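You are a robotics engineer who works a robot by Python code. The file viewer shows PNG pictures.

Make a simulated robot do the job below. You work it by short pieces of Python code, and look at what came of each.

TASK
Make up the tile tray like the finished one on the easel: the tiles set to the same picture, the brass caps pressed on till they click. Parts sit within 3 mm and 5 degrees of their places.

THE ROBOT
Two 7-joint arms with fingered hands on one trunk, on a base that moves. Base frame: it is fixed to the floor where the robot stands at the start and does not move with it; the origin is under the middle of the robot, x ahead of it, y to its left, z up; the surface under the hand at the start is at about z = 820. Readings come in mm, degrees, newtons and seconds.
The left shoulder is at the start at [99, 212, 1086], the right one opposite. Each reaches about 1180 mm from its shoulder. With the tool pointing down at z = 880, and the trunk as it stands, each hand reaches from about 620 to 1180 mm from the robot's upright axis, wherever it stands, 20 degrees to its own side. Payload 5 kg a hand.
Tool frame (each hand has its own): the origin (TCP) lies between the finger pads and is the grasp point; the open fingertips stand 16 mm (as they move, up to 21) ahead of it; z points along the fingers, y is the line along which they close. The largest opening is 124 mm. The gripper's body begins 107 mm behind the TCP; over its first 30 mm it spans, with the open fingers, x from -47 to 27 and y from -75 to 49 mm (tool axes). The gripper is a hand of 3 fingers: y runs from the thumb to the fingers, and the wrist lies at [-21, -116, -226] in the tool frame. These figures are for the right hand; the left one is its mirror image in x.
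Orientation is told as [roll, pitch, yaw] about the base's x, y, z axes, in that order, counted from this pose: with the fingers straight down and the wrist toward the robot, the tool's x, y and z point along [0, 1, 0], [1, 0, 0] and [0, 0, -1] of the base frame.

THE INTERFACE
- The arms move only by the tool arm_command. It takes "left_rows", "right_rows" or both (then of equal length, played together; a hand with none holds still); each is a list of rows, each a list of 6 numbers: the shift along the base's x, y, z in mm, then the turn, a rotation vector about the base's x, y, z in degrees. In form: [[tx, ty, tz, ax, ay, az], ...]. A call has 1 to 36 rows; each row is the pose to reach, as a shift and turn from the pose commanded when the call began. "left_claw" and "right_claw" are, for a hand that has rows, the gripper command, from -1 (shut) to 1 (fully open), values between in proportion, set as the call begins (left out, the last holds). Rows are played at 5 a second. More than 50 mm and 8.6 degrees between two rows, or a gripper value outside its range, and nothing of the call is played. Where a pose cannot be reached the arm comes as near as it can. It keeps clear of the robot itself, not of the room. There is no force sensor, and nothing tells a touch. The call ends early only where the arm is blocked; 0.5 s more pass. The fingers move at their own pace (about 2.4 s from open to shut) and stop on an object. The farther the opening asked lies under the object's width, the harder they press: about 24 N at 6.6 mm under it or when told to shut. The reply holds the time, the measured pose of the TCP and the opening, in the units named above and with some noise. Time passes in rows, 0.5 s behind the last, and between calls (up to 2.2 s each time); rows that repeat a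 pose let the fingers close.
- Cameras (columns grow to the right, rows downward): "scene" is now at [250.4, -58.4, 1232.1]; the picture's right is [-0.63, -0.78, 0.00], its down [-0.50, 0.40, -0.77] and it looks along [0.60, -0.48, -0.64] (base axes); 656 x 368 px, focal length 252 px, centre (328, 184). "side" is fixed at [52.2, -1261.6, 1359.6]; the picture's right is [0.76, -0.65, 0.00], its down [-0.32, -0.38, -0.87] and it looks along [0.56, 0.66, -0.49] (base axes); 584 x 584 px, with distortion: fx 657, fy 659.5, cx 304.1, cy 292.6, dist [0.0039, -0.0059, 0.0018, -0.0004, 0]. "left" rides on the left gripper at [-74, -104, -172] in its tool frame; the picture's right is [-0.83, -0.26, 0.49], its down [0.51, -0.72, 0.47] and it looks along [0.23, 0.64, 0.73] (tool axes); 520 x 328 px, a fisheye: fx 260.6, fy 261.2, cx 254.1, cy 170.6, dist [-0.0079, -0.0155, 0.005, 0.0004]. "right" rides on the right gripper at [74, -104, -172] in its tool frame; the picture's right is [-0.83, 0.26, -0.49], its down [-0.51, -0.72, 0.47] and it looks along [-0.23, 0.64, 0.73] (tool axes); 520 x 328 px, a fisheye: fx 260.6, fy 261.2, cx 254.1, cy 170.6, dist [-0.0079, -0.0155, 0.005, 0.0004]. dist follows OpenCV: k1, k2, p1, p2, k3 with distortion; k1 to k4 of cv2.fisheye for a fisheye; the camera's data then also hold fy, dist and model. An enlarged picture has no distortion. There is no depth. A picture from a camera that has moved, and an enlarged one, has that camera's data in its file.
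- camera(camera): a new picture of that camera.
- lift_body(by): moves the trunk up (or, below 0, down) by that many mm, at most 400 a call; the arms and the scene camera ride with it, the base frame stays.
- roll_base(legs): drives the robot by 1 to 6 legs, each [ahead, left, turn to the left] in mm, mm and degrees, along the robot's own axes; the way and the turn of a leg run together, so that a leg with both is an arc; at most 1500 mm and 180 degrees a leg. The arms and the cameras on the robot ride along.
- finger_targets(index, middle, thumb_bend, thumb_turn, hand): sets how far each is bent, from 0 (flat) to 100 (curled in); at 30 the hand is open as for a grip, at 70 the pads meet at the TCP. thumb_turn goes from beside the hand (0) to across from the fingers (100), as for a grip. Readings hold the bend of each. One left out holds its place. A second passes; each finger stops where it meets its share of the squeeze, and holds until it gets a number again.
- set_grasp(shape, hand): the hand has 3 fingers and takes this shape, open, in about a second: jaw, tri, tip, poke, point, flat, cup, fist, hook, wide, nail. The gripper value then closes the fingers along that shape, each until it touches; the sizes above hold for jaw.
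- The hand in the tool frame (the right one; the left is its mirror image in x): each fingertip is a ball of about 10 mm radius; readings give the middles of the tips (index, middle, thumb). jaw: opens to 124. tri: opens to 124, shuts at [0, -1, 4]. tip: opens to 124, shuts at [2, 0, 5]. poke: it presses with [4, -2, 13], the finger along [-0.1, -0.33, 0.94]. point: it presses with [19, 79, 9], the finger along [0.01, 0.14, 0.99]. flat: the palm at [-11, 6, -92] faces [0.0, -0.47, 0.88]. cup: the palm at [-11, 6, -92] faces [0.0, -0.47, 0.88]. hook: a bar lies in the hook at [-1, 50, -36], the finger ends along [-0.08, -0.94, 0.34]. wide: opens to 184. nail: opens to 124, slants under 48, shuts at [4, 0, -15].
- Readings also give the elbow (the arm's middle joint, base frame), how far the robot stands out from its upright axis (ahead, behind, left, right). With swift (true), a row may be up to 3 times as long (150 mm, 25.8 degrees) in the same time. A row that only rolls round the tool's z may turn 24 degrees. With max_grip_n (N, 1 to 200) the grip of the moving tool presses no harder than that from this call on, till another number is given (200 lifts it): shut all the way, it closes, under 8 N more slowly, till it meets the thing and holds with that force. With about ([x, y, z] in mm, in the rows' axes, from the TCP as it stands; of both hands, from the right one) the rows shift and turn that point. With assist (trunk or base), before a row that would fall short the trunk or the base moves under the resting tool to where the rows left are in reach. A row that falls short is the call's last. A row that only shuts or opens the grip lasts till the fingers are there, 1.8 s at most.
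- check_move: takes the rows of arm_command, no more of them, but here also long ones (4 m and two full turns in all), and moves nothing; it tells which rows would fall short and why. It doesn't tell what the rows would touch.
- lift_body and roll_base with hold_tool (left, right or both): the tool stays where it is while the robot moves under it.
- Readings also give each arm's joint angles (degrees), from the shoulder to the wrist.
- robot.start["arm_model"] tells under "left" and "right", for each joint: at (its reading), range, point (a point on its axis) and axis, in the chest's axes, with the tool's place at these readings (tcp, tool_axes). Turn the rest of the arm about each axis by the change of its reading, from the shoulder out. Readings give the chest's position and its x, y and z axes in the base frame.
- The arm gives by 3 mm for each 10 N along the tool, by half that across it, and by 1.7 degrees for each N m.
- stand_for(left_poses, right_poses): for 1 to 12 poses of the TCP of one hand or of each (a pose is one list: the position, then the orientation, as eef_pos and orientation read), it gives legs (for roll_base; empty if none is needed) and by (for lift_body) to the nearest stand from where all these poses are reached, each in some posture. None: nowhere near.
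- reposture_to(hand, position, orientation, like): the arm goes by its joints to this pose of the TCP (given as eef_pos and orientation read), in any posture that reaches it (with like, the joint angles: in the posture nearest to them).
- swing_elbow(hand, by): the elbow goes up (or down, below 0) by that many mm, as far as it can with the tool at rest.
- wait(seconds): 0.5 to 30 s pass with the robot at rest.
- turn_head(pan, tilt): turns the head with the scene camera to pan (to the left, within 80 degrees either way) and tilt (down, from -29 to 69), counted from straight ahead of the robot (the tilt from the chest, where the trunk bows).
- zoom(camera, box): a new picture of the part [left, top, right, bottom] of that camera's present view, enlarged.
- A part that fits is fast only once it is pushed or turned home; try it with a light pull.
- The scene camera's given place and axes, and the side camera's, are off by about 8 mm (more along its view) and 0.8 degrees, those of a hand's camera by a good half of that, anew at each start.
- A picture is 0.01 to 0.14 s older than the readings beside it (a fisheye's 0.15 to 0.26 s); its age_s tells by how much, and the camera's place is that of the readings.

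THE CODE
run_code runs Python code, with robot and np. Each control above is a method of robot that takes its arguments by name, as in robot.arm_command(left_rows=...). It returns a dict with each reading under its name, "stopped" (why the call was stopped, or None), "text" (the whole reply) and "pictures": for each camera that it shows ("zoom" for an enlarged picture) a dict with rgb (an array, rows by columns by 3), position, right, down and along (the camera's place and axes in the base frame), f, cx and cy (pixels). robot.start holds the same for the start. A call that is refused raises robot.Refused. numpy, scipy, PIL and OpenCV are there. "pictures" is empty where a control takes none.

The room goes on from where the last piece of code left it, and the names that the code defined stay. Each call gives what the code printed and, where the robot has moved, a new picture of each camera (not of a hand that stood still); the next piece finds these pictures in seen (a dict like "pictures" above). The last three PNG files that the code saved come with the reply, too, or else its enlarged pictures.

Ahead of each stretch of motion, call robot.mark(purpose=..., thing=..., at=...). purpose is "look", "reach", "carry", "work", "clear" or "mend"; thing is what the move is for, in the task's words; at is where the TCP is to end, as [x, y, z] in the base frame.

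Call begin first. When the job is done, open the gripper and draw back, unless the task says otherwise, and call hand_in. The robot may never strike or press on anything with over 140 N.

Request:
begin()

```text
The code runs in /workdir/runs/start0.
t: 0.0
left_eef_pos: [789.2, -119.2, 1045.7]
left_orientation: [0.0, 0.0, 0.0]
left_gripper_width: 123.8
left_shape: jaw
left_bend: [30.0, 30.0, 30.0, 97.0]
left_fingertips: [[-9.1, 71.1, 3.4], [16.4, 71.2, 4.7], [0.6, -72.3, 1.8]]
left_joint angles: [111.6, 5.2, -47.7, 94.4, 34.1, -115.2, 55.0]
left_elbow: [570.8, 229.0, 989.4]
right_eef_pos: [473.7, -507.1, 1142.1]
right_orientation: [0.0, 0.0, 0.0]
right_gripper_width: 123.5
right_shape: jaw
right_bend: [30.0, 30.0, 30.0, 97.0]
right_fingertips: [[8.5, 70.9, 4.0], [-16.3, 71.4, 4.6], [0.1, -71.4, 1.7]]
right_joint angles: [19.3, 81.3, 66.8, 124.0, 92.9, -103.3, 26.8]
right_elbow: [102.1, -690.1, 1045.3]
trunk travel left (down, up): [-275.0, 288.0]
robot x, y, heading: [1.6, 2.1, 0.2]
stands out: [885.0, 297.0, 309.0, 770.0]
chest position: [84.5, -0.7, 1099.2]
chest axes: [[0.8074, 0.0, -0.59], [0.0, 1.0, 0.0], [0.59, 0.0, 0.8074]]
head pan, tilt: [-38.9, 39.9]
at 0 s; pictures: scene, right, left, side
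```

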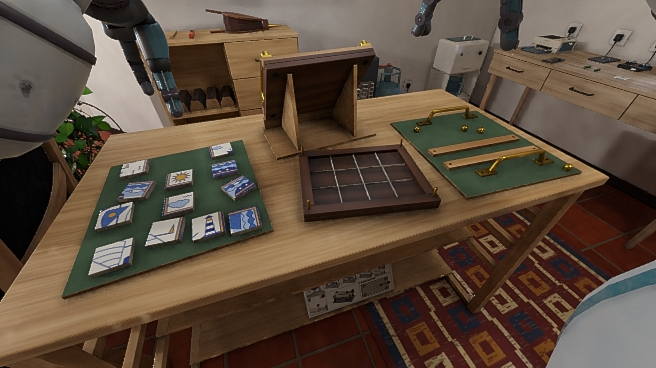

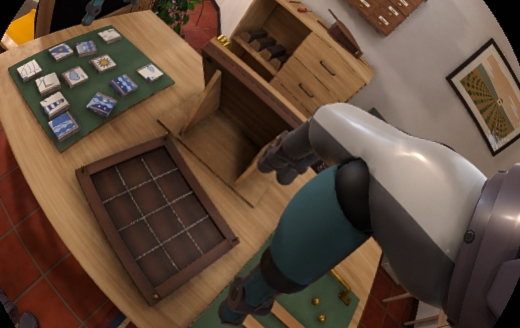

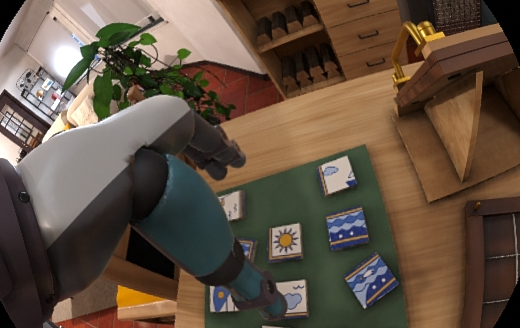

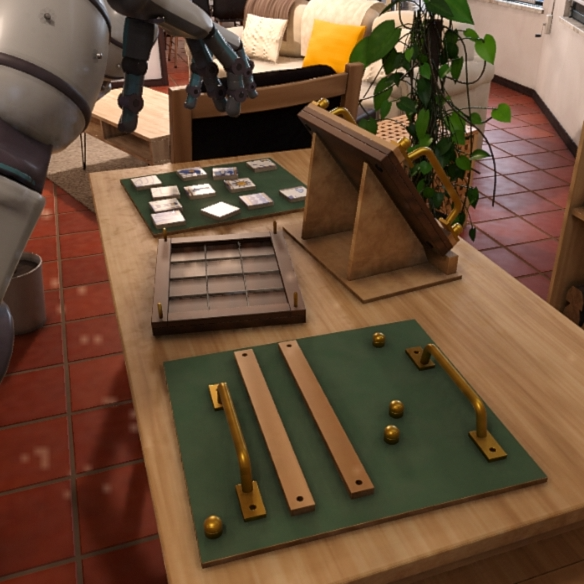

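```python
import json, os
from PIL import Image
print(os.getcwd())
for k,v in robot.start.items():
    if k not in ('pictures','text'): print(k, v)
for k,p in robot.start['pictures'].items():
    print(k,{a:b for a,b in p.items() if a!='rgb'}, p['rgb'].shape)
z1=robot.zoom(camera='side',box=[270,80,480,310])
z2=robot.zoom(camera='side',box=[130,200,330,350])
z3=robot.zoom(camera='scene',box=[60,130,290,300])
print({a:b for a,b in z1['pictures']['zoom'].items() if a!='rgb'}, z1['pictures']['zoom']['rgb'].shape)
```

```text
/workdir/runs/start0
stopped None
t 0.0
left_eef_pos [789.2, -119.2, 1045.7]
left_orientation [0.0, 0.0, 0.0]
left_gripper_width 123.8
left_shape jaw
left_bend [30.0, 30.0, 30.0, 97.0]
left_fingertips [[-9.1, 71.1, 3.4], [16.4, 71.2, 4.7], [0.6, -72.3, 1.8]]
left_joint angles [111.6, 5.2, -47.7, 94.4, 34.1, -115.2, 55.0]
left_elbow [570.8, 229.0, 989.4]
right_eef_pos [473.7, -507.1, 1142.1]
right_orientation [0.0, 0.0, 0.0]
right_gripper_width 123.5
right_shape jaw
right_bend [30.0, 30.0, 30.0, 97.0]
right_fingertips [[8.5, 70.9, 4.0], [-16.3, 71.4, 4.6], [0.1, -71.4, 1.7]]
right_joint angles [19.3, 81.3, 66.8, 124.0, 92.9, -103.3, 26.8]
right_elbow [102.1, -690.1, 1045.3]
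trunk travel left (down, up) [-275.0, 288.0]
robot x, y, heading [1.6, 2.1, 0.2]
stands out [885.0, 297.0, 309.0, 770.0]
chest position [84.5, -0.7, 1099.2]
chest axes [[0.8074, 0.0, -0.59], [0.0, 1.0, 0.0], [0.59, 0.0, 0.8074]]
head pan, tilt [-38.9, 39.9]
arm_model {'left': {'at': [111.62, 5.2, -47.69, 94.42, 34.12, -115.17, 54.98], 'range': [[-66.0, 170.0], [-23.0, 147.0], [-147.0, 147.0], [2.0, 144.0], [-164.0, 164.0], [-115.0, 115.0], [-172.0, 172.0]], 'point': [[20.0, 127.9, 0.0], [20.0, 211.7, 0.0], [152.9, 224.7, 52.7], [456.2, 228.6, 198.9], [452.6, 125.1, 301.5], [375.6, -97.5, 487.8], [428.2, -97.5, 471.9]], 'axis': [[0.0, -1.0, 0.0], [-0.3685, 0.0, 0.9296], [-0.9258, -0.0906, -0.367], [0.3292, -0.6704, -0.6649], [0.2565, 0.7412, -0.6203], [-0.2372, -0.5739, -0.7838], [-0.9571, -0.0001, 0.2897]], 'slides': [False, False, False, False, False, False, False], 'tcp': [602.1, -118.8, 374.0], 'tool_axes': [[-0.0001, 1.0, 0.0], [0.8074, 0.0001, 0.5901], [0.5901, 0.0001, -0.8074]]}, 'right': {'at': [19.3, 81.33, 66.82, 124.03, 92.86, -103.33, 26.79], 'range': [[-66.0, 170.0], [-23.0, 147.0], [-147.0, 147.0], [2.0, 144.0], [-164.0, 164.0], [-115.0, 115.0], [-172.0, 172.0]], 'point': [[20.0, -128.0, 0.0], [20.0, -211.7, 0.0], [27.1, -353.6, -20.4], [46.4, -689.7, -32.6], [53.7, -659.9, 110.0], [63.0, -528.2, 379.7], [115.6, -528.2, 363.8]], 'axis': [[0.0, -1.0, 0.0], [-0.9438, 0.0, -0.3306], [0.0498, -0.9886, -0.1422], [-0.9962, -0.0593, 0.0633], [0.031, 0.4385, 0.8982], [0.1306, -0.8927, 0.4313], [0.9571, 0.0, -0.2898]], 'slides': [False, False, False, False, False, False, False], 'tcp': [289.5, -506.9, 265.9], 'tool_axes': [[0.0, 1.0, 0.0], [0.8074, 0.0, 0.59], [0.59, 0.0, -0.8074]]}}
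scene {'position': array([ 250.4,  -58.4, 1232.1]), 'right': array([-0.6276, -0.7786,  0.    ]), 'down': array([-0.4992,  0.4024, -0.7674]), 'along': array([ 0.5975, -0.4816, -0.6412]), 'f': 251.8, 'cx': 328.0, 'cy': 184.0, 'age_s': 0.031} (368, 656, 3)
right {'position': array([ 368.7, -432.9, 1313.3]), 'right': array([ 0.2621, -0.8292,  0.4938]), 'down': array([-0.7211, -0.5083, -0.4708]), 'along': array([ 0.6414, -0.2326, -0.7311]), 'f': 260.6, 'cx': 254.1, 'cy': 170.6, 'fy': 261.2, 'dist': array([-0.0079, -0.0155,  0.005 ,  0.0004]), 'model': 'fisheye', 'age_s': 0.191} (328, 520, 3)
left {'position': array([ 687. , -191.9, 1216. ]), 'right': array([-0.2615, -0.8302, -0.4923]), 'down': array([-0.7215,  0.5069, -0.4717]), 'along': array([ 0.6411,  0.2318, -0.7316]), 'f': 260.6, 'cx': 254.1, 'cy': 170.6, 'fy': 261.2, 'dist': array([-0.0079, -0.0155,  0.005 ,  0.0004]), 'model': 'fisheye', 'age_s': 0.245} (328, 520, 3)
side {'position': array([   52.2, -1261.6,  1359.6]), 'right': array([ 0.7613, -0.6484,  0.    ]), 'down': array([-0.3205, -0.3764, -0.8693]), 'along': array([ 0.5636,  0.6618, -0.4943]), 'f': 657.0, 'cx': 304.1, 'cy': 292.6, 'fy': 659.5, 'dist': array([ 0.0039, -0.0059,  0.0018, -0.0004,  0.    ]), 'model': 'radial', 'age_s': 0.025} (584, 584, 3)
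{'position': array([   52.2, -1261.6,  1359.6]), 'right': array([ 0.7613, -0.6484,  0.    ]), 'down': array([-0.3205, -0.3764, -0.8693]), 'along': array([ 0.5636,  0.6618, -0.4943]), 'f': 1671.9, 'cx': 111.2, 'cy': 539.9, 'age_s': 0.025} (584, 584, 3)
at 0 s; pictures: 002_zoom.png, 003_zoom.png, 004_zoom.png
```

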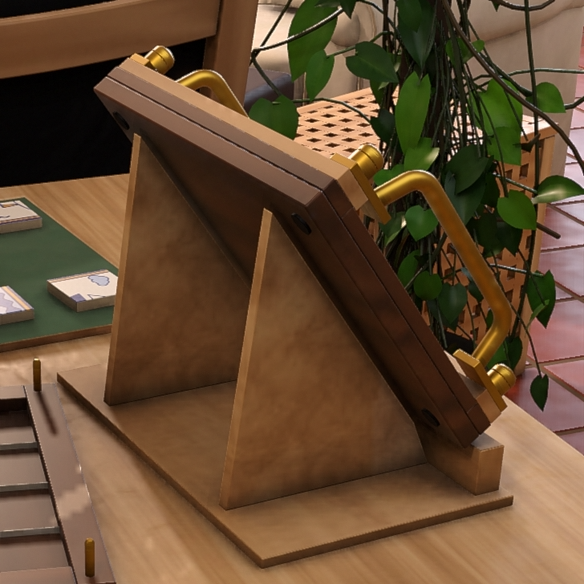

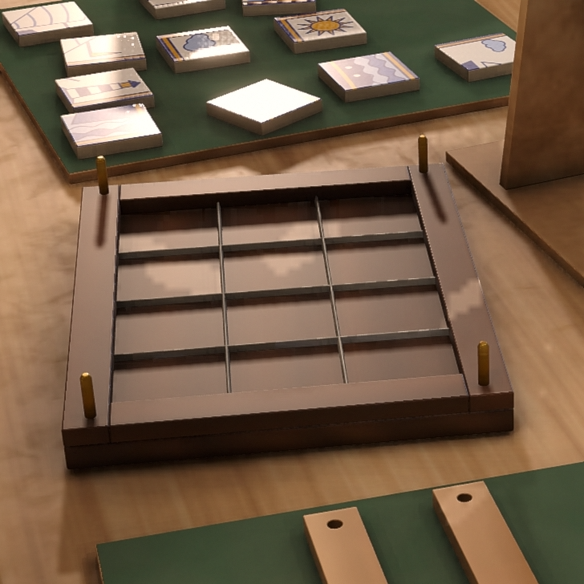

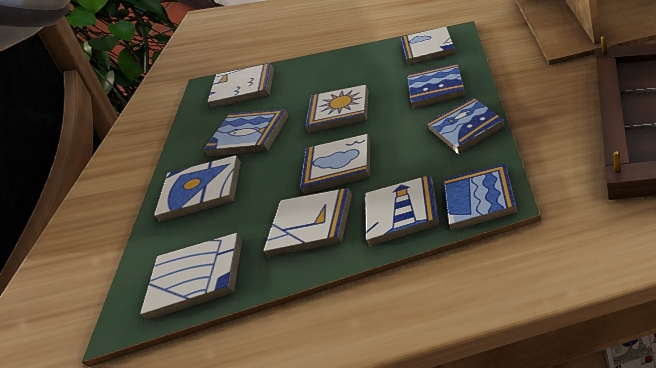

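```python
import cv2, numpy as np
from scipy.spatial.transform import Rotation as Rot
np.set_printoptions(precision=1,suppress=True,linewidth=160)
def camR(p): return np.array([p['right'],p['down'],p['along']],float)
def Kof(p): return np.array([[p['f'],0,p['cx']],[0,p.get('fy',p['f']),p['cy']],[0,0,1.]])
def ray(p,uv):
    uv=np.array(uv,float).reshape(-1,1,2)
    m=p.get('model')
    if m=='fisheye': n=cv2.fisheye.undistortPoints(uv,Kof(p),np.array(p['dist'],float))
    elif m=='radial': n=cv2.undistortPoints(uv,Kof(p),np.array(p['dist'],float))
    else: n=cv2.undistortPoints(uv,Kof(p),None)
    n=n.reshape(-1,2); d=np.c_[n,np.ones(len(n))]@camR(p)
    return d/np.linalg.norm(d,axis=1)[:,None]
def proj(p,X):
    X=np.array(X,float).reshape(-1,3); c=(X-p['position'])@camR(p).T
    m=p.get('model')
    if m=='fisheye':
        r=np.hypot(c[:,0],c[:,1]); th=np.arctan2(r,c[:,2]); k=p['dist']
        td=th*(1+k[0]*th**2+k[1]*th**4+k[2]*th**6+k[3]*th**8); s=td/np.maximum(r,1e-9)
        return np.c_[p['f']*c[:,0]*s+p['cx'],p['fy']*c[:,1]*s+p['cy']]
    x=c[:,0]/c[:,2]; y=c[:,1]/c[:,2]
    if m=='radial':
        k1,k2,p1,p2,k3=p['dist']; r2=x*x+y*y; g=1+k1*r2+k2*r2**2+k3*r2**3
        x,y=x*g+2*p1*x*y+p2*(r2+2*x*x),y*g+p1*(r2+2*y*y)+2*p2*x*y
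    return np.c_[p['f']*x+p['cx'],p.get('fy',p['f'])*y+p['cy']]
def onz(p,uv,z):
    d=ray(p,uv); t=(z-p['position'][2])/d[:,2]
    return p['position']+d*t[:,None]
def tri(obs):
    A=np.zeros((3,3)); b=np.zeros(3); L=[]
    for p,uv in obs:
        d=ray(p,uv)[0]; M=np.eye(3)-np.outer(d,d); A+=M; b+=M@p['position']; L.append((M,p['position']))
    X=np.linalg.solve(A,b)
    return X,[round(float(np.linalg.norm(M@(X-o))),1) for M,o in L]
def ortho(p,x0,x1,y0,y1,z,s=2.0):
    # picture: up = +x, left = +y
    H=int((x1-x0)*s); W=int((y1-y0)*s)
    xs=x1-(np.arange(H)+.5)/s; ys=y1-(np.arange(W)+.5)/s
    X,Y=np.meshgrid(xs,ys,indexing='ij')
    uv=proj(p,np.c_[X.ravel(),Y.ravel(),np.full(X.size,z)]).astype(np.float32)
    return cv2.remap(np.ascontiguousarray(p['rgb']),uv[:,0].reshape(H,W),uv[:,1].reshape(H,W),cv2.INTER_CUBIC)
def save(img,name): Image.fromarray(np.ascontiguousarray(img).astype(np.uint8)).save(name)
def grid(img,x0,x1,y0,y1,s,step=100):
    img=img.copy()
    for x in np.arange(np.ceil(x0/step)*step,x1,step):
        r=int((x1-x)*s); cv2.line(img,(0,r),(img.shape[1],r),(255,255,0),1); cv2.putText(img,str(int(x)),(2,r-2),0,0.4,(255,255,0),1)
    for y in np.arange(np.ceil(y0/step)*step,y1,step):
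        c=int((y1-y)*s); cv2.line(img,(c,0),(c,img.shape[0]),(255,255,0),1); cv2.putText(img,str(int(y)),(c+2,12),0,0.4,(255,255,0),1)
    return img
S0=robot.start['pictures']
for k in ['scene','side']:
    save(grid(ortho(S0[k],100,1200,-1100,300,820,0.7),100,1200,-1100,300,0.7),f'o_{k}.png')
```

```text
at 0 s; pictures: o_scene.png, o_side.png
```

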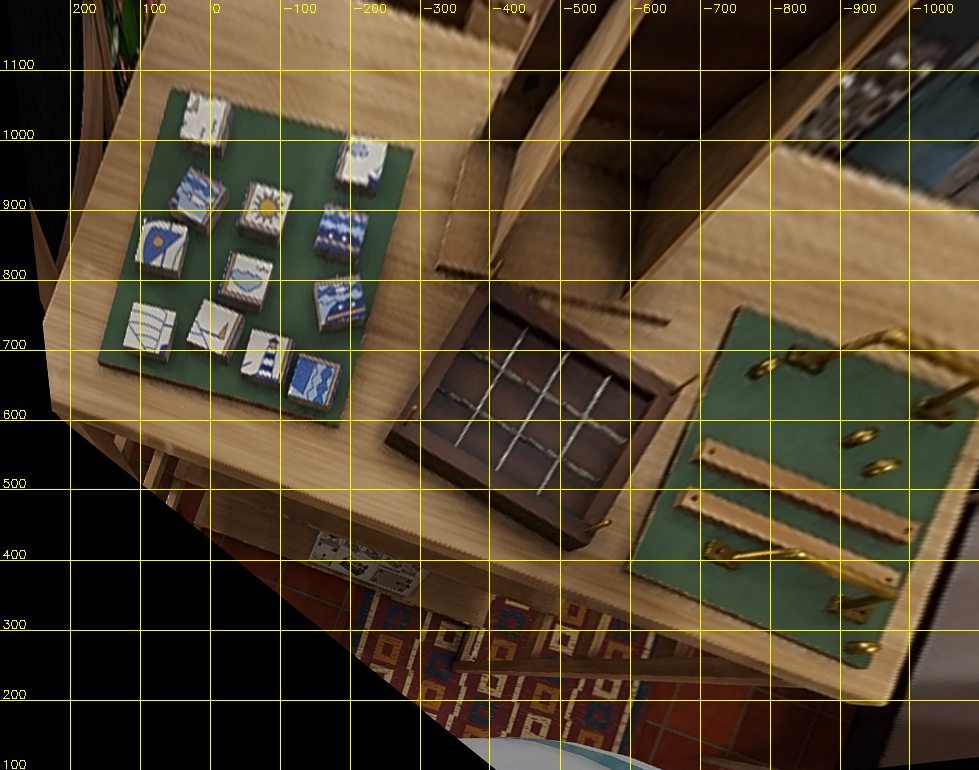

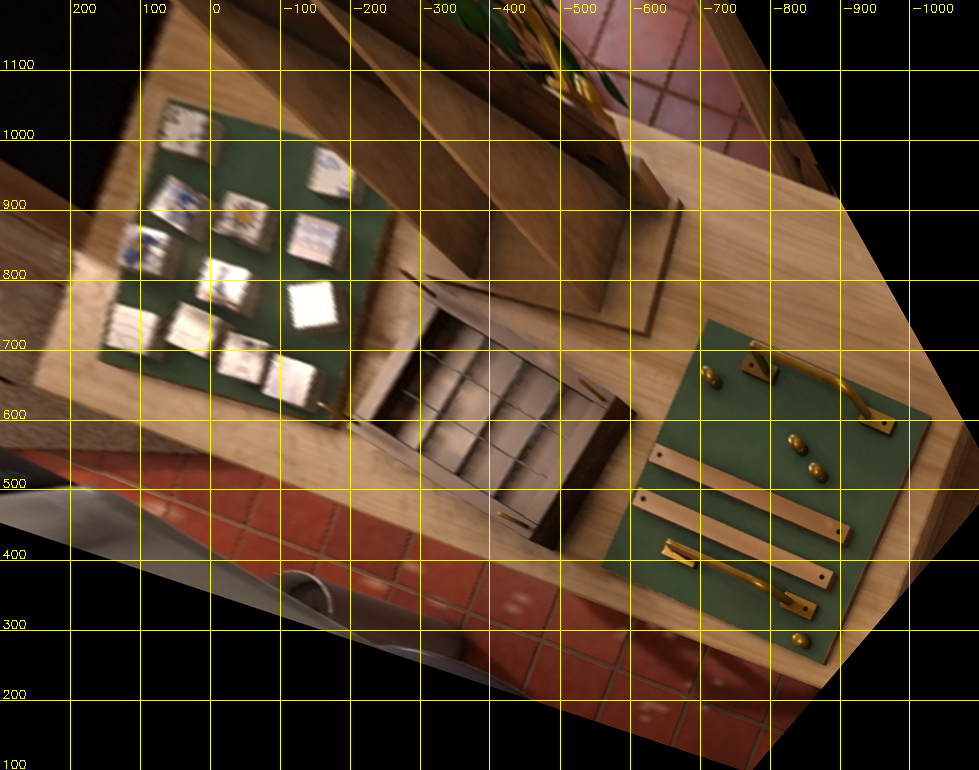

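```python
import time
def zoom(cam,box):
    return robot.zoom(camera=cam,box=[float(b) for b in box])['pictures']['zoom']
t0=time.time()
a=zoom('right',[60,120,260,320]); print({k:v for k,v in a.items() if k!='rgb'},a['rgb'].shape)
b=zoom('scene',[285,135,455,230]); print({k:v for k,v in b.items() if k!='rgb'},b['rgb'].shape)
c=zoom('side',[190,320,530,560]); print({k:v for k,v in c.items() if k!='rgb'},c['rgb'].shape)
print(time.time()-t0)
```

```text
{'position': array([ 368.7, -432.9, 1313.3]), 'right': array([ 0.3, -0.8,  0.5]), 'down': array([-0.7, -0.5, -0.5]), 'along': array([ 0.6, -0.2, -0.7]), 'f': 454.3, 'cx': 508.2, 'cy': 120.8, 'age_s': 0.191} (520, 520, 3)
{'position': array([ 250.4,  -58.4, 1232.1]), 'right': array([-0.6, -0.8,  0. ]), 'down': array([-0.5,  0.4, -0.8]), 'along': array([ 0.6, -0.5, -0.6]), 'f': 971.8, 'cx': 165.9, 'cy': 189.8, 'age_s': 0.031} (368, 656, 3)
{'position': array([   52.2, -1261.6,  1359.6]), 'right': array([ 0.8, -0.6,  0. ]), 'down': array([-0.3, -0.4, -0.9]), 'along': array([ 0.6,  0.7, -0.5]), 'f': 1128.7, 'cx': 195.8, 'cy': 61.1, 'age_s': 0.025} (584, 584, 3)
1.8971302509307861
at 0 s; pictures: 005_zoom.png, 006_zoom.png, 007_zoom.png
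```

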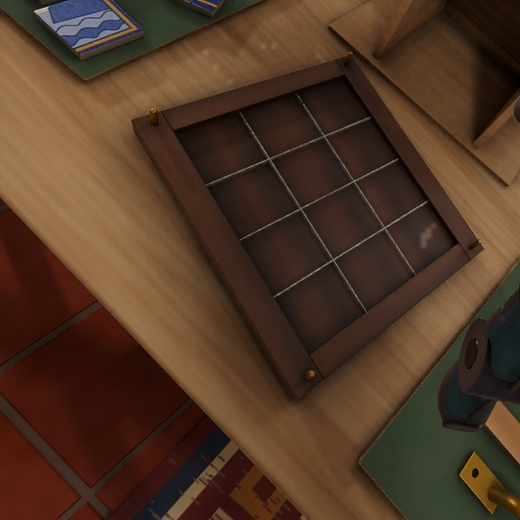

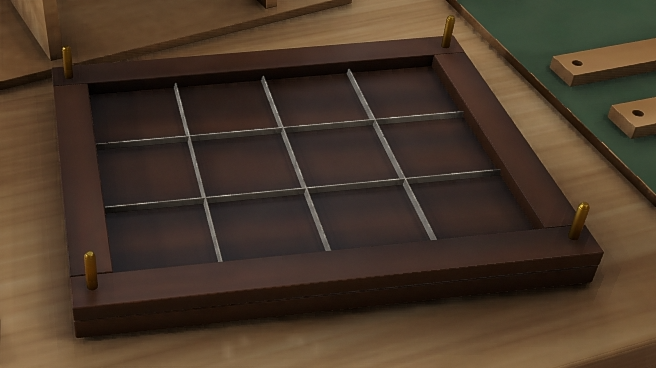

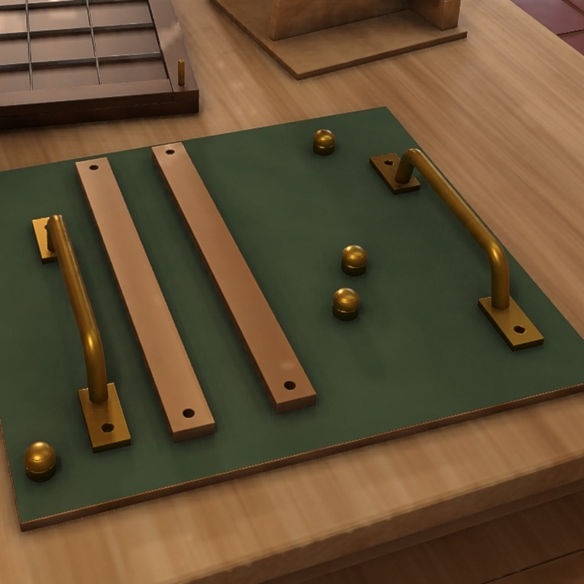

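```python
np.set_printoptions(precision=2,suppress=True,linewidth=160)
for i in range(4):
    r=robot.camera(camera='left')
    p=r['pictures']['left']
    print({k:v for k,v in r.items() if k not in('pictures','text')} if i==0 else '')
    print(p['position'],np.round(p['along'],4).tolist(),np.round(p['right'],4).tolist())
print(r['text'])
for box in ([0,0,87,55],[217,137,304,192],[433,273,520,328],[200,100,260,160]):
    a=zoom('left',box); print(box,a['f'],a['cx'],a['cy'],a['rgb'].shape,a['position'])
save(np.zeros((8,8,3)),'n.png')
```

```text
{'stopped': None, 'taken': ''}
[ 687.  -191.9 1216. ] [0.6411, 0.2318, -0.7316] [-0.2615, -0.8302, -0.4923]

[ 687.  -191.9 1216. ] [0.6411, 0.2318, -0.7316] [-0.2615, -0.8302, -0.4923]

[ 687.  -191.9 1216. ] [0.6411, 0.2318, -0.7316] [-0.2615, -0.8302, -0.4923]

[ 687.  -191.9 1216. ] [0.6411, 0.2318, -0.7316] [-0.2615, -0.8302, -0.4923]
taken
[0, 0, 87, 55] 330.1 707.8 707.8 (520, 520, 3) [ 687.  -191.9 1216. ]
[217, 137, 304, 192] 1533.8 220.6 296.6 (520, 520, 3) [ 687.  -191.9 1216. ]
[433, 273, 520, 328] 317.9 -162.1 -162.1 (520, 520, 3) [ 687.  -191.9 1216. ]
[200, 100, 260, 160] 1939.8 447.0 572.3 (520, 520, 3) [ 687.  -191.9 1216. ]
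at 0 s; pictures: n.png
```

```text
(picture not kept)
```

```python
def label(p,name,step=50,scale=1):
    img=np.ascontiguousarray(p['rgb']).copy()
    if scale!=1: img=cv2.resize(img,None,fx=scale,fy=scale,interpolation=cv2.INTER_CUBIC)
    save(img,name)
E_sc=zoom('scene',[220,25,460,160]); E_l=zoom('left',[370,10,520,200]); E_r=zoom('right',[150,20,330,210])
E_sd=z1['pictures']['zoom']
label(E_sc,'a.png'); label(E_l,'b.png'); label(E_r,'c.png')
```

```text
at 0 s; pictures: a.png, b.png, c.png
```

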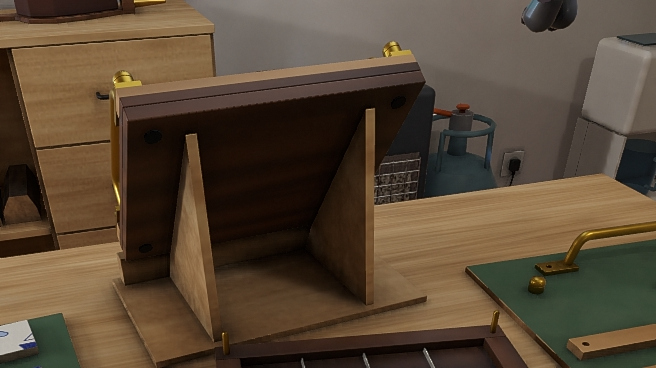

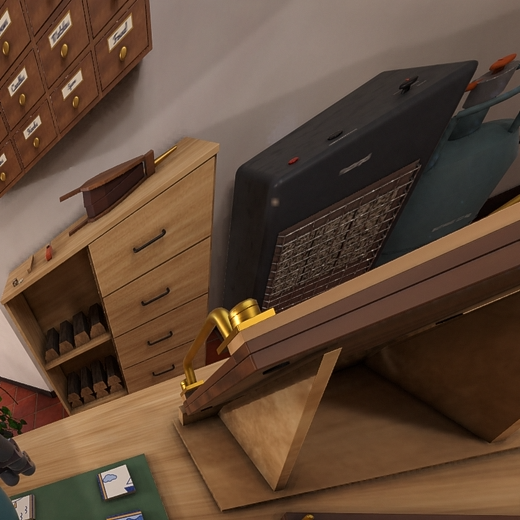

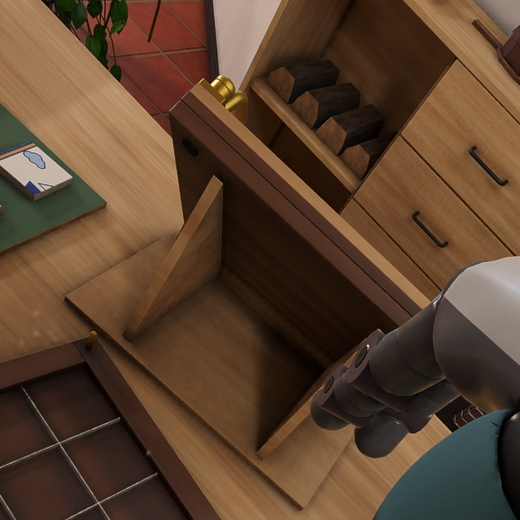

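```python
print('cap TL',tri([(E_sc,(123,77)),(E_l,(243,312)),(E_r,(221,86)),(E_sd,(158,58))]))
print('cap TR',tri([(E_sc,(392,48)),(E_sd,(368,157))]))
print('base near-left',tri([(E_sc,(157,363)),(E_l,(226,508)),(E_r,(65,297)),(E_sd,(57,376))]))
print('base near-right',tri([(E_sc,(427,296)),(E_r,(304,506)),(E_sd,(262,561))]))
print('base far-left',tri([(E_sc,(113,281)),(E_l,(174,422))]))
print('base far-right',onz(E_sd,(513,496),825))
AM=robot.start['arm_model']
R0=np.array([[0,1,0],[1,0,0],[0,0,-1.]]).T
def toolR(o): return Rot.from_euler('xyz',o,degrees=True).as_matrix()@R0
def oriOf(R): return Rot.from_matrix(R@R0.T).as_euler('xyz',degrees=True)
def fk_chest(hand,q,pts=False):
    m=AM[hand]; R=np.eye(3); t=np.zeros(3); P=[];A=[]
    for i in range(7):
        a=np.array(m['axis'][i]); p=np.array(m['point'][i])
        P.append(R@p+t); A.append(R@a)
        Ri=Rot.from_rotvec(a/np.linalg.norm(a)*np.radians(q[i]-m['at'][i])).as_matrix()
        t=t+R@(p-Ri@p); R=R@Ri
    pos=R@np.array(m['tcp'])+t; Rt=R@np.array(m['tool_axes']).T
    return (pos,Rt,np.array(P),np.array(A)) if pts else (pos,Rt)
ST=dict(robot.start)
def fk(hand,q,st=None,pts=False):
    st=st or ST; C=np.array(st['chest axes']).T; c=np.array(st['chest position'])
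    pos,Rt,P,A=fk_chest(hand,q,True)
    return (C@pos+c,C@Rt,P@C.T+c,A@C.T) if pts else (C@pos+c,C@Rt)
def ik(hand,pos,R,q0,st=None,it=80,margin=2):
    q=np.array(q0,float); rg=np.array(AM[hand]['range']); lo=rg[:,0]+margin; hi=rg[:,1]-margin
    q=np.clip(q,lo,hi)
    for k in range(it):
        p,Rt,P,A=fk(hand,q,st,True)
        e=np.r_[pos-p,200*Rot.from_matrix(R@Rt.T).as_rotvec()]
        if np.linalg.norm(e)<0.3: break
        J=np.r_[np.cross(A,p-P).T,200*A.T]
        free=np.ones(7,bool)
        for _ in range(3):
            Jf=J*free; dq=np.degrees(Jf.T@np.linalg.solve(Jf@Jf.T+100*np.eye(6),e))
            bad=((q<=lo+1e-6)&(dq<0))|((q>=hi-1e-6)&(dq>0))
            if not (bad&free).any(): break
            free&=~bad
        dq*=min(1,12/max(np.abs(dq).max(),1e-9)); q=np.clip(q+dq,lo,hi)
    return q,float(np.linalg.norm(e))
for h in('left','right'):
    p,R,P,A=fk(h,ST[h+'_joint angles'],pts=True); print(h,p,oriOf(R)); print(P)
```

```text
cap TL (array([ 859.25, -356.77, 1068.86]), [17.0, 3.9, 14.4, 5.9])
cap TR (array([ 794.48, -625.03, 1078.19]), [8.6, 8.6])
base near-left (array([ 792.67, -316.89,  825.39]), [10.7, 0.4, 14.8, 6.4])
base near-right (array([ 710.21, -627.8 ,  830.27]), [10.9, 12.7, 5.5])
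base far-left (array([ 952.89, -348.49,  854.01]), [2.2, 2.2])
base far-right [[ 908.26 -676.68  825.  ]]
left [ 791.37 -119.34 1045.55] [0.03 0.03 0.06]
[[ 100.65  127.2  1087.4 ]
 [ 100.65  211.   1087.4 ]
 [ 239.03  224.   1051.49]
 [ 570.15  227.9   990.47]
 [ 627.85  124.39 1075.37]
 [ 675.76  -98.24 1271.14]
 [ 708.82  -98.19 1227.25]]
right [ 475.2  -507.62 1142.9 ] [0.09 0.01 0.  ]
[[ 100.65 -128.7  1087.4 ]
 [ 100.65 -212.4  1087.4 ]
 [  94.32 -354.29 1066.67]
 [ 102.67 -690.38 1045.26]
 [ 192.75 -660.72 1156.08]
 [ 359.52 -529.29 1368.4 ]
 [ 392.6  -529.21 1324.53]]
at 0 s; pictures: none, as the robot has not moved
```

```python
import pickle
SHOTS={}
def mosaic(cam,name,region=None,k=5,st=None):
    """sharp picture in the camera's own model, k times enlarged (only region is sharp)"""
    base=robot.camera(camera=cam)['pictures'][cam]
    H,W=base['rgb'].shape[:2]
    M={a:b for a,b in base.items() if a!='rgb'}
    M['f']=base['f']*k; M['fy']=base.get('fy',base['f'])*k; M['cx']=base['cx']*k; M['cy']=base['cy']*k
    img=cv2.resize(np.ascontiguousarray(base['rgb']),(W*k,H*k),interpolation=cv2.INTER_CUBIC)
    regs=[[0,0,W,H]] if region is None else ([region] if np.ndim(region)==1 else region)
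    bw,bh={'scene':(120,66),'side':(108,108)}.get(cam,(72,72))
    n=0
    for reg in regs:
        l,t,r,b=[int(round(v)) for v in reg]; l=max(l,0);t=max(t,0);r=min(r,W);b=min(b,H)
        if r-l<2 or b-t<2: continue
        xs=np.linspace(l,r,int(np.ceil((r-l)/bw))+1).round().astype(int); ys=np.linspace(t,b,int(np.ceil((b-t)/bh))+1).round().astype(int)
        for x0,x1 in zip(xs[:-1],xs[1:]):
            for y0,y1 in zip(ys[:-1],ys[1:]):
                try: z=zoom(cam,[max(x0-3,0),max(y0-3,0),min(x1+3,W),min(y1+3,H)])
                except Exception as e: print('zoom fail',e); continue
                n+=1
                U,V=np.meshgrid(np.arange(x0*k,x1*k)+.5,np.arange(y0*k,y1*k)+.5)
                d=ray(M,np.c_[U.ravel(),V.ravel()]); uv=(proj(z,z['position']+d*100)-.5).astype(np.float32)
                u=uv[:,0].reshape(U.shape); v=uv[:,1].reshape(U.shape)
                pt=cv2.remap(np.ascontiguousarray(z['rgb']),u,v,cv2.INTER_CUBIC)
                ok=(u>=0)&(v>=0)&(u<=z['rgb'].shape[1]-1)&(v<=z['rgb'].shape[0]-1)
                sub=img[y0*k:y1*k,x0*k:x1*k]; sub[ok]=pt[ok]
    M['rgb']=img; M['cam']=cam; M['name']=name; M['k']=k; M['st']={a:b for a,b in (st or ST).items() if a not in('pictures','text','arm_model')}
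    SHOTS[name]=M
    return M
t0=time.time()
mosaic('scene','sc0',[60,30,600,310]); mosaic('side','sd0',[100,90,560,570]); print(time.time()-t0)
mosaic('right','r0',[0,10,380,328]); mosaic('left','l0',[190,10,520,328]); print(time.time()-t0)
save(SHOTS['r0']['rgb'][50:1640,0:1900][::2,::2],'a.png'); save(SHOTS['l0']['rgb'][600:1640,950:2600],'b.png')
```

```text
26.306334257125854
62.87714767456055
at 0 s; pictures: a.png, b.png
```

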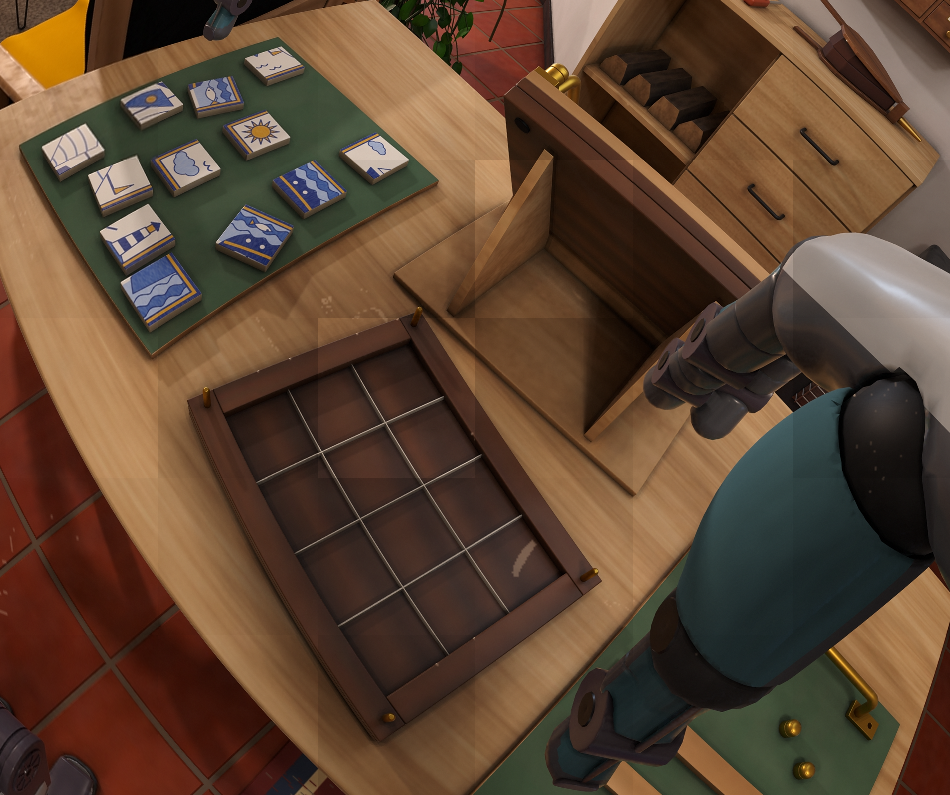

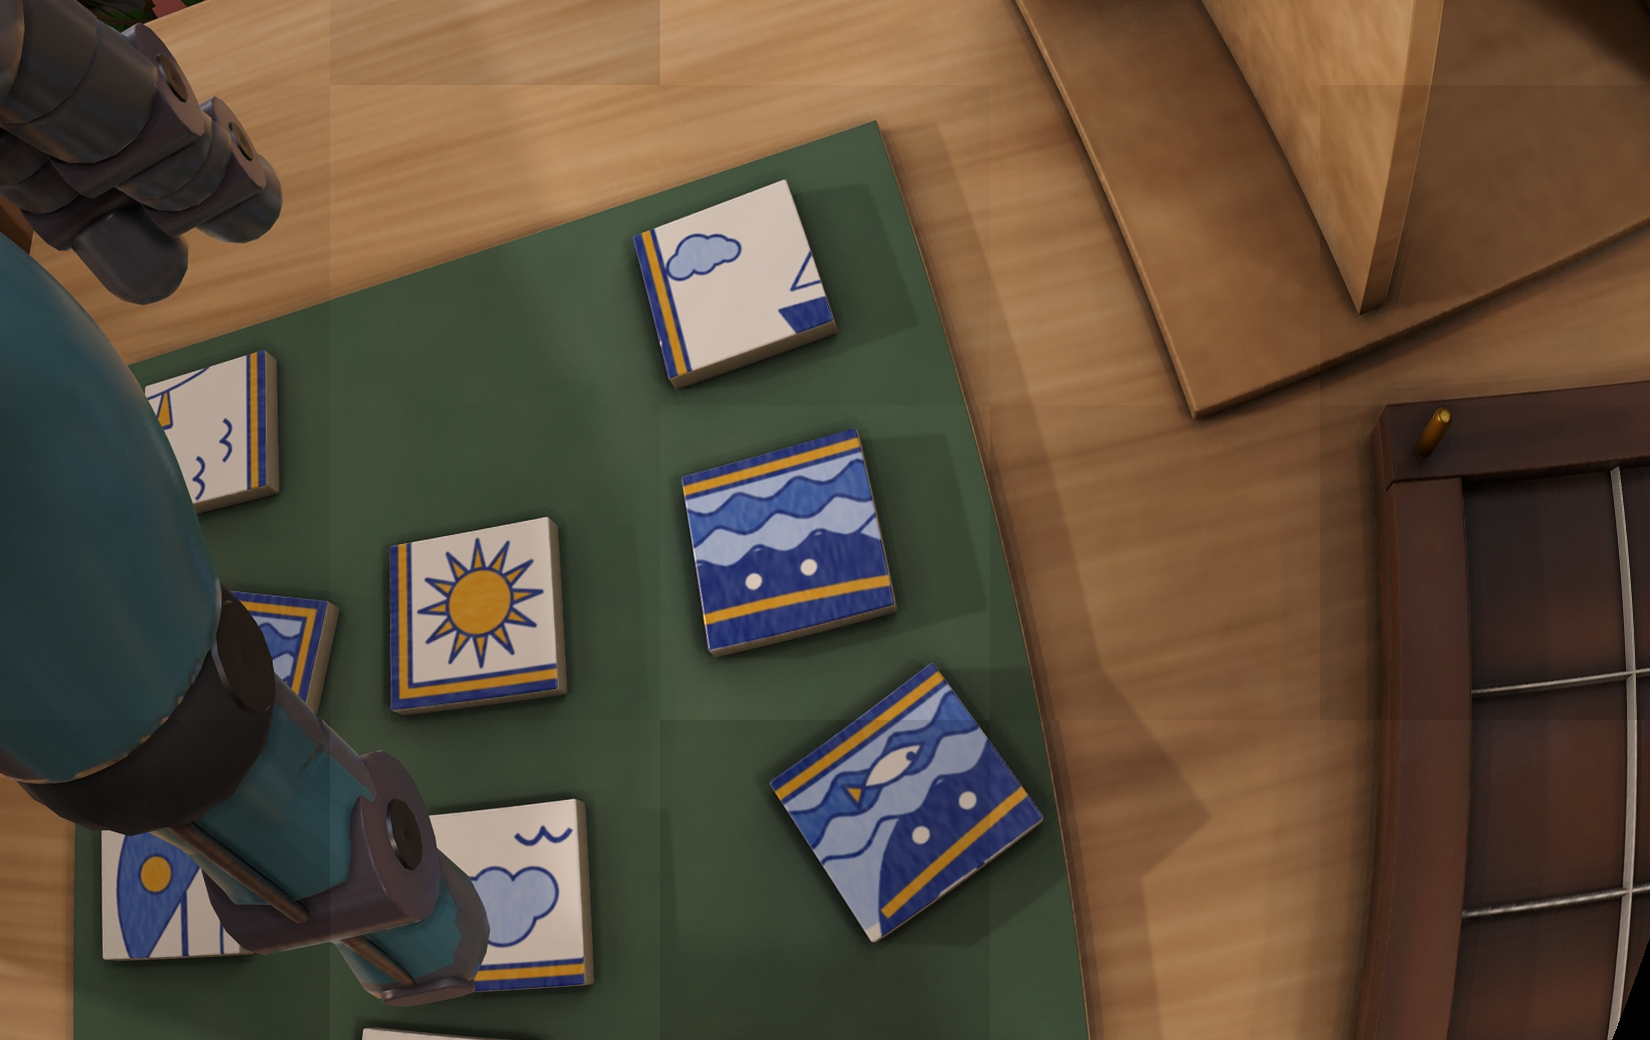

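```python
CAMT={}
for h in('left','right'):
    p=S0[h]; Rt=toolR(ST[h+'_orientation'])
    CAMT[h]=dict(R=camR(p)@Rt, t=np.array([-74 if h=='left' else 74,-104,-172.]))
def virt(h,pos,R):
    b=S0[h]; C=CAMT[h]['R']@R.T
    return dict(position=np.array(pos)+R@CAMT[h]['t'],right=C[0],down=C[1],along=C[2],f=b['f'],fy=b['fy'],cx=b['cx'],cy=b['cy'],dist=b['dist'],model='fisheye')
ex=np.array([np.cos(np.radians(-13.5)),np.sin(np.radians(-13.5)),0]); ey=np.array([-ex[1],ex[0],0]); tilt=np.radians(55)
up=-ex*np.cos(tilt)+np.array([0,0,np.sin(tilt)]); nrm=ex*np.sin(tilt)+np.array([0,0,np.cos(tilt)])
fc=np.array([827,-491,1073])-up*100-nrm*25
face=np.array([fc+a*120*ey+b*90*up for a in(-1,1) for b in(-1,1)]); print(fc)
res=[]
for x in (850,900,950,1000):
  for y in (-500,-580,-660):
    for z in (1180,1230):
      for pitch in (0,20,35):
        for yaw in (0,30):
            R=Rot.from_euler('z',yaw,degrees=True).as_matrix()@toolR([0,pitch,0]); pos=np.array([x,y,z],float)
            q,e=ik('right',pos,R,[80,20,40,60,0,-60,0])
            if e<1:
                v=virt('right',pos,R); d=v['position']-fc; uv=proj(v,face)
                res.append((round(float(d@nrm/np.linalg.norm(d)),2),x,y,z,pitch,yaw,q.round().tolist(),uv.min(0).round().tolist(),uv.max(0).round().tolist()))
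res.sort(reverse=True)
for r in res[:25]: print(r)
```

```text
[ 862.86 -499.61  976.75]
(0.59, 1000, -500, 1230, 0, 0, [141.0, 19.0, 8.0, 19.0, -1.0, -89.0, -20.0], [59.0, 275.0], [213.0, 420.0])
(0.59, 1000, -500, 1180, 0, 0, [131.0, 18.0, 10.0, 34.0, 1.0, -94.0, -20.0], [51.0, 272.0], [229.0, 432.0])
(0.54, 950, -580, 1230, 0, 0, [137.0, 24.0, 9.0, 29.0, 2.0, -96.0, -25.0], [27.0, 230.0], [182.0, 376.0])
(0.54, 950, -580, 1180, 0, 0, [129.0, 24.0, 11.0, 40.0, 4.0, -99.0, -25.0], [15.0, 222.0], [189.0, 386.0])
(0.53, 900, -500, 1230, 20, 0, [144.0, 14.0, 32.0, 22.0, -34.0, -109.0, -27.0], [114.0, 181.0], [245.0, 319.0])
(0.53, 900, -500, 1180, 20, 0, [135.0, 10.0, 37.0, 37.0, -38.0, -112.0, -32.0], [108.0, 176.0], [254.0, 330.0])
(0.53, 850, -500, 1180, 35, 0, [145.0, 7.0, 70.0, 28.0, -82.0, -113.0, -37.0], [141.0, 118.0], [283.0, 275.0])
(0.5, 950, -500, 1230, 0, 0, [130.0, 19.0, 9.0, 45.0, 2.0, -104.0, -20.0], [74.0, 252.0], [223.0, 391.0])
(0.5, 850, -660, 1180, 20, 0, [147.0, 30.0, 2.0, 9.0, -4.0, -102.0, -31.0], [39.0, 111.0], [193.0, 249.0])
(0.49, 950, -500, 1230, 0, 30, [142.0, 23.0, 5.0, 19.0, 18.0, -100.0, -46.0], [79.0, 220.0], [187.0, 390.0])
(0.49, 950, -500, 1180, 0, 0, [123.0, 18.0, 11.0, 52.0, 3.0, -105.0, -20.0], [68.0, 247.0], [240.0, 401.0])
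(0.48, 950, -500, 1180, 0, 30, [131.0, 23.0, 8.0, 34.0, 20.0, -105.0, -44.0], [75.0, 207.0], [195.0, 403.0])
(0.48, 900, -500, 1180, 20, 30, [138.0, 27.0, -28.0, 25.0, 40.0, -112.0, -40.0], [129.0, 159.0], [230.0, 336.0])
(0.48, 850, -580, 1230, 20, 0, [142.0, 17.0, 37.0, 31.0, -41.0, -113.0, -36.0], [87.0, 140.0], [223.0, 271.0])
(0.47, 900, -660, 1230, 0, 0, [138.0, 30.0, 8.0, 30.0, 5.0, -98.0, -30.0], [7.0, 188.0], [153.0, 319.0])
(0.47, 850, -580, 1180, 20, 0, [134.0, 40.0, -38.0, 42.0, 48.0, -113.0, -10.0], [79.0, 132.0], [230.0, 278.0])
(0.46, 900, -660, 1180, 0, 0, [128.0, 30.0, 11.0, 41.0, 7.0, -101.0, -30.0], [-4.0, 171.0], [157.0, 322.0])
(0.46, 850, -500, 1180, 35, 30, [148.0, 32.0, -85.0, 29.0, 85.0, -113.0, -33.0], [177.0, 117.0], [266.0, 288.0])
(0.45, 900, -580, 1230, 0, 0, [129.0, 25.0, 10.0, 49.0, 6.0, -107.0, -24.0], [44.0, 209.0], [191.0, 344.0])
(0.44, 850, -500, 1230, 20, 0, [142.0, 3.0, 56.0, 46.0, -64.0, -113.0, -43.0], [131.0, 160.0], [255.0, 291.0])
(0.43, 900, -580, 1180, 0, 0, [122.0, 25.0, 12.0, 55.0, 7.0, -108.0, -24.0], [36.0, 199.0], [199.0, 350.0])
(0.43, 850, -580, 1230, 20, 30, [151.0, 29.0, -45.0, 9.0, 50.0, -109.0, -50.0], [138.0, 107.0], [222.0, 262.0])
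(0.42, 900, -580, 1230, 0, 30, [140.0, 29.0, 5.0, 25.0, 20.0, -106.0, -50.0], [87.0, 159.0], [180.0, 324.0])
(0.42, 850, -500, 1180, 20, 0, [136.0, 0.0, 55.0, 54.0, -61.0, -113.0, -46.0], [127.0, 153.0], [265.0, 299.0])
(0.41, 850, -580, 1180, 20, 30, [138.0, 38.0, -42.0, 32.0, 57.0, -113.0, -40.0], [137.0, 92.0], [228.0, 268.0])
at 0 s; pictures: none, as the robot has not moved
```

```python
from scipy.spatial.transform import Slerp
def Rz(a): return Rot.from_euler('z',a,degrees=True).as_matrix()
CMD={h:(np.array(ST[h+'_eef_pos'],float),toolR([0,0,0])) for h in('left','right')}
LOG=[]
def dense(start,wps,blend=40):
    P=[np.array(start[0],float)]+[np.array(w[0],float) for w in wps]; Rs=[start[1]]+[w[1] for w in wps]
    B=[0]+[(w[2] if len(w)>2 else blend) for w in wps]
    def lerp(a,b,t):
        rv=Rot.from_matrix(b[1]@a[1].T).as_rotvec()
        return (a[0]+(b[0]-a[0])*t, Rot.from_rotvec(rv*t).as_matrix()@a[1])
    K=list(zip(P,Rs)); out=[K[0]]; cur=K[0]
    for i in range(1,len(K)):
        if i<len(K)-1 and B[i]>0:
            l0=np.linalg.norm(P[i]-P[i-1]); l1=np.linalg.norm(P[i+1]-P[i])
            a=lerp(K[i],K[i-1],min(.5,B[i]/max(l0,1e-6))); b=lerp(K[i],K[i+1],min(.5,B[i]/max(l1,1e-6)))
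            out+=[lerp(cur,a,t) for t in np.linspace(0,1,21)[1:]]
            out+=[lerp(lerp(a,K[i],t),lerp(K[i],b,t),t) for t in np.linspace(0,1,13)[1:]]; cur=b
        else:
            out+=[lerp(cur,K[i],t) for t in np.linspace(0,1,21)[1:]]; cur=K[i]
    return out,lerp
def plan(hand,wps,v=42,w=7.5,blend=40,v0=None,v1=None,start=None,n=None):
    """poses, one a row; v0, v1: mm a row at the start and at the end"""
    D,lerp=dense(start or CMD[hand],wps,blend)
    c=np.array([max(np.linalg.norm(b[0]-a[0])/v,np.degrees(Rot.from_matrix(b[1]@a[1].T).magnitude())/w) for a,b in zip(D[:-1],D[1:])])+1e-9
    s=np.r_[0,np.cumsum(c)]; L=s[-1]
    u0=(v0/v if v0 else .25); u1=(v1/v if v1 else .2); acc=.33
    ss=np.linspace(0,L,600); vel=np.minimum(1,np.minimum(np.sqrt(u0**2+2*acc*np.maximum(ss-u0,0)),np.sqrt(u1**2+2*acc*.7*np.maximum(L-ss-u1,0))))
    T=np.r_[0,np.cumsum(np.diff(ss)/((vel[1:]+vel[:-1])/2))]; N=n or max(1,int(np.ceil(T[-1]-1e-6)))
    out=[]
    for k in range(1,N+1):
        x=np.interp(T[-1]*k/N,T,ss); i=min(np.searchsorted(s,x,side='right')-1,len(c)-1)
        out.append(lerp(D[i],D[i+1],min(1,(x-s[i])/c[i])))
    return out
def rows_of(hand,poses):
    p0,Rc=CMD[hand]
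    return [[round(float(x),3) for x in np.r_[p-p0,np.degrees(Rot.from_matrix(R@Rc.T).as_rotvec())]] for p,R in poses]
def note_state(r):
    global ST,LAST
    LAST=r
    if 't' in r: ST={k:v for k,v in r.items() if k not in('pictures','text')}; LOG.append((ST,{h:(CMD[h][0].copy(),CMD[h][1].copy()) for h in CMD}))
def brief(hands=('left','right')):
    for h in hands:
        print(f"t={ST['t']} {h} pos",ST[h+'_eef_pos'],'ori',ST[h+'_orientation'],'w',ST[h+'_gripper_width'],'| err',(np.array(ST[h+'_eef_pos'])-CMD[h][0]).round(1),np.degrees(Rot.from_matrix(toolR(ST[h+'_orientation'])@CMD[h][1].T).as_rotvec()).round(1),'q',np.round(ST[h+'_joint angles']).astype(int).tolist())
def play(left=None,right=None,quiet=False,**kw):
    P={h:list(p) for h,p in(('left',left),('right',right)) if p}
    N=max(len(p) for p in P.values())
    assert N<=36,N
    for h in P: P[h]+= [P[h][-1]]*(N-len(P[h]))
    r=robot.arm_command(**{h+'_rows':rows_of(h,P[h]) for h in P},**kw)
    for h in P: CMD[h]=(P[h][-1][0].copy(),P[h][-1][1].copy())
    note_state(r)
    if r['stopped']: print('STOPPED',r['stopped']); print(r['text'])
    if not quiet: brief(P.keys())
    return r
def check(left=None,right=None):
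    P={h:list(p) for h,p in(('left',left),('right',right)) if p}
    N=max(len(p) for p in P.values())
    for h in P: P[h]+= [P[h][-1]]*(N-len(P[h]))
    r=robot.check_move(**{h+'_rows':rows_of(h,P[h]) for h in P}); print(N,'rows:',r['text']); return r
LOOK=plan('right',[([700,-510,1190],toolR([0,5,0])),([890,-515,1190],toolR([0,20,0]))],blend=100)
r=check(right=LOOK); print({k:v for k,v in r.items() if k!='text'})
q=ST['right_joint angles']
for p,R in LOOK:
    q,e=ik('right',p,R,q); print(p.round(),q.round(),round(e,1),fk('right',q,pts=True)[2][3].round())
```

```text
14 rows: every row is in reach
right fingertips at the last pose, as now bent (base frame): [[955.0, -506.0, 1162.0], [956.0, -531.0, 1161.0], [821.0, -515.0, 1213.0]]
{'stopped': None, 'every row is in reach': '', 'right fingertips at the last pose, as now bent (base frame)': [[955.0, -506.0, 1162.0], [956.0, -531.0, 1161.0], [821.0, -515.0, 1213.0]], 'pictures': {}}
[ 484. -507. 1144.] [  19.   82.   66.  123.   93. -102.   27.] 0.1 [ 105. -691. 1053.]
[ 500. -507. 1148.] [  18.   84.   65.  121.   93. -100.   27.] 0.0 [ 111. -692. 1069.]
[ 530. -508. 1154.] [ 17.  88.  63. 118.  93. -97.  26.] 0.0 [ 121. -692. 1097.]
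[ 570. -508. 1162.] [ 15.  93.  60. 113.  93. -93.  26.] 0.0 [ 138. -688. 1135.]
[ 610. -509. 1171.] [ 12.  99.  59. 107.  95. -89.  25.] 0.0 [ 159. -681. 1173.]
[ 651. -509. 1178.] [  9. 104.  57. 101.  96. -86.  23.] 0.0 [ 184. -669. 1209.]
[ 692. -510. 1184.] [  6. 110.  56.  94.  99. -83.  21.] 0.0 [ 213. -652. 1242.]
[ 733. -511. 1188.] [  2. 116.  56.  86. 102. -82.  18.] 0.0 [ 249. -631. 1270.]
[ 775. -512. 1190.] [ -2. 122.  56.  77. 106. -82.  14.] 0.0 [ 290. -603. 1292.]
[ 815. -513. 1190.] [ -7. 128.  56.  66. 109. -83.   9.] 0.1 [ 335. -569. 1306.]
[ 847. -514. 1190.] [-12. 134.  57.  56. 112. -85.   4.] 0.1 [ 376. -536. 1310.]
[ 869. -514. 1190.] [-15. 138.  57.  47. 114. -87.   1.] 0.1 [ 408. -507. 1309.]
[ 882. -515. 1190.] [-17. 141.  58.  41. 115. -88.  -2.] 0.0 [ 428. -487. 1306.]
[ 890. -515. 1190.] [-19. 144.  58.  36. 115. -90.  -4.] 0.0 [ 443. -471. 1302.]
at 0 s; pictures: scene, side
```

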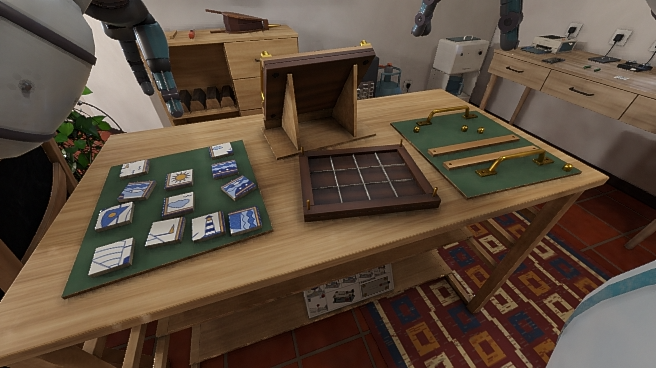

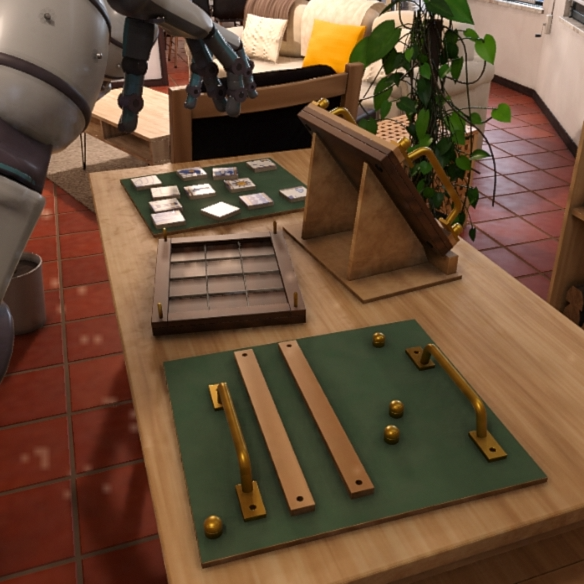

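```python
robot.mark(purpose='look',thing='finished tray on the easel',at=[890,-515,1190])
r=play(right=LOOK)
print(r['text'])
```

```text
t=3.4 right pos [888.7, -513.8, 1188.9] ori [0.0, 19.8, -0.1] w 123.6 | err [-1.3  1.2 -1.1] [-0.  -0.2 -0.1] q [-19, 143, 59, 37, 115, -89, -4]
t: 3.4
left_eef_pos: [789.0, -119.2, 1045.9]
left_orientation: [0.0, 0.0, 0.0]
left_gripper_width: 123.8
left_shape: jaw
left_bend: [30.0, 30.0, 30.0, 97.0]
left_fingertips: [[-9.1, 71.1, 3.4], [16.4, 71.2, 4.7], [0.6, -72.3, 1.8]]
left_joint angles: [111.6, 5.2, -47.7, 94.4, 34.1, -115.2, 55.0]
left_elbow: [568.4, 227.2, 987.6]
right_eef_pos: [888.7, -513.8, 1188.9]
right_orientation: [0.0, 19.8, -0.1]
right_gripper_width: 123.6
right_shape: jaw
right_bend: [30.0, 30.0, 30.0, 97.0]
right_fingertips: [[8.5, 70.9, 4.0], [-16.3, 71.4, 4.6], [0.1, -71.4, 1.7]]
right_joint angles: [-19.1, 143.3, 58.7, 36.8, 114.7, -89.4, -3.8]
right_elbow: [439.4, -471.6, 1299.0]
right joints allow a turn about the tool's z of: [50.0, -10.0]
trunk travel left (down, up): [-275.0, 288.0]
robot x, y, heading: [1.6, 2.1, 0.2]
stands out: [994.0, 297.0, 309.0, 602.0]
chest position: [84.3, -0.8, 1099.1]
chest axes: [[0.8074, 0.0, -0.59], [0.0, 1.0, 0.0001], [0.59, -0.0001, 0.8074]]
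head pan, tilt: [-38.9, 39.9]
at 3 s; pictures: scene, right, side
```

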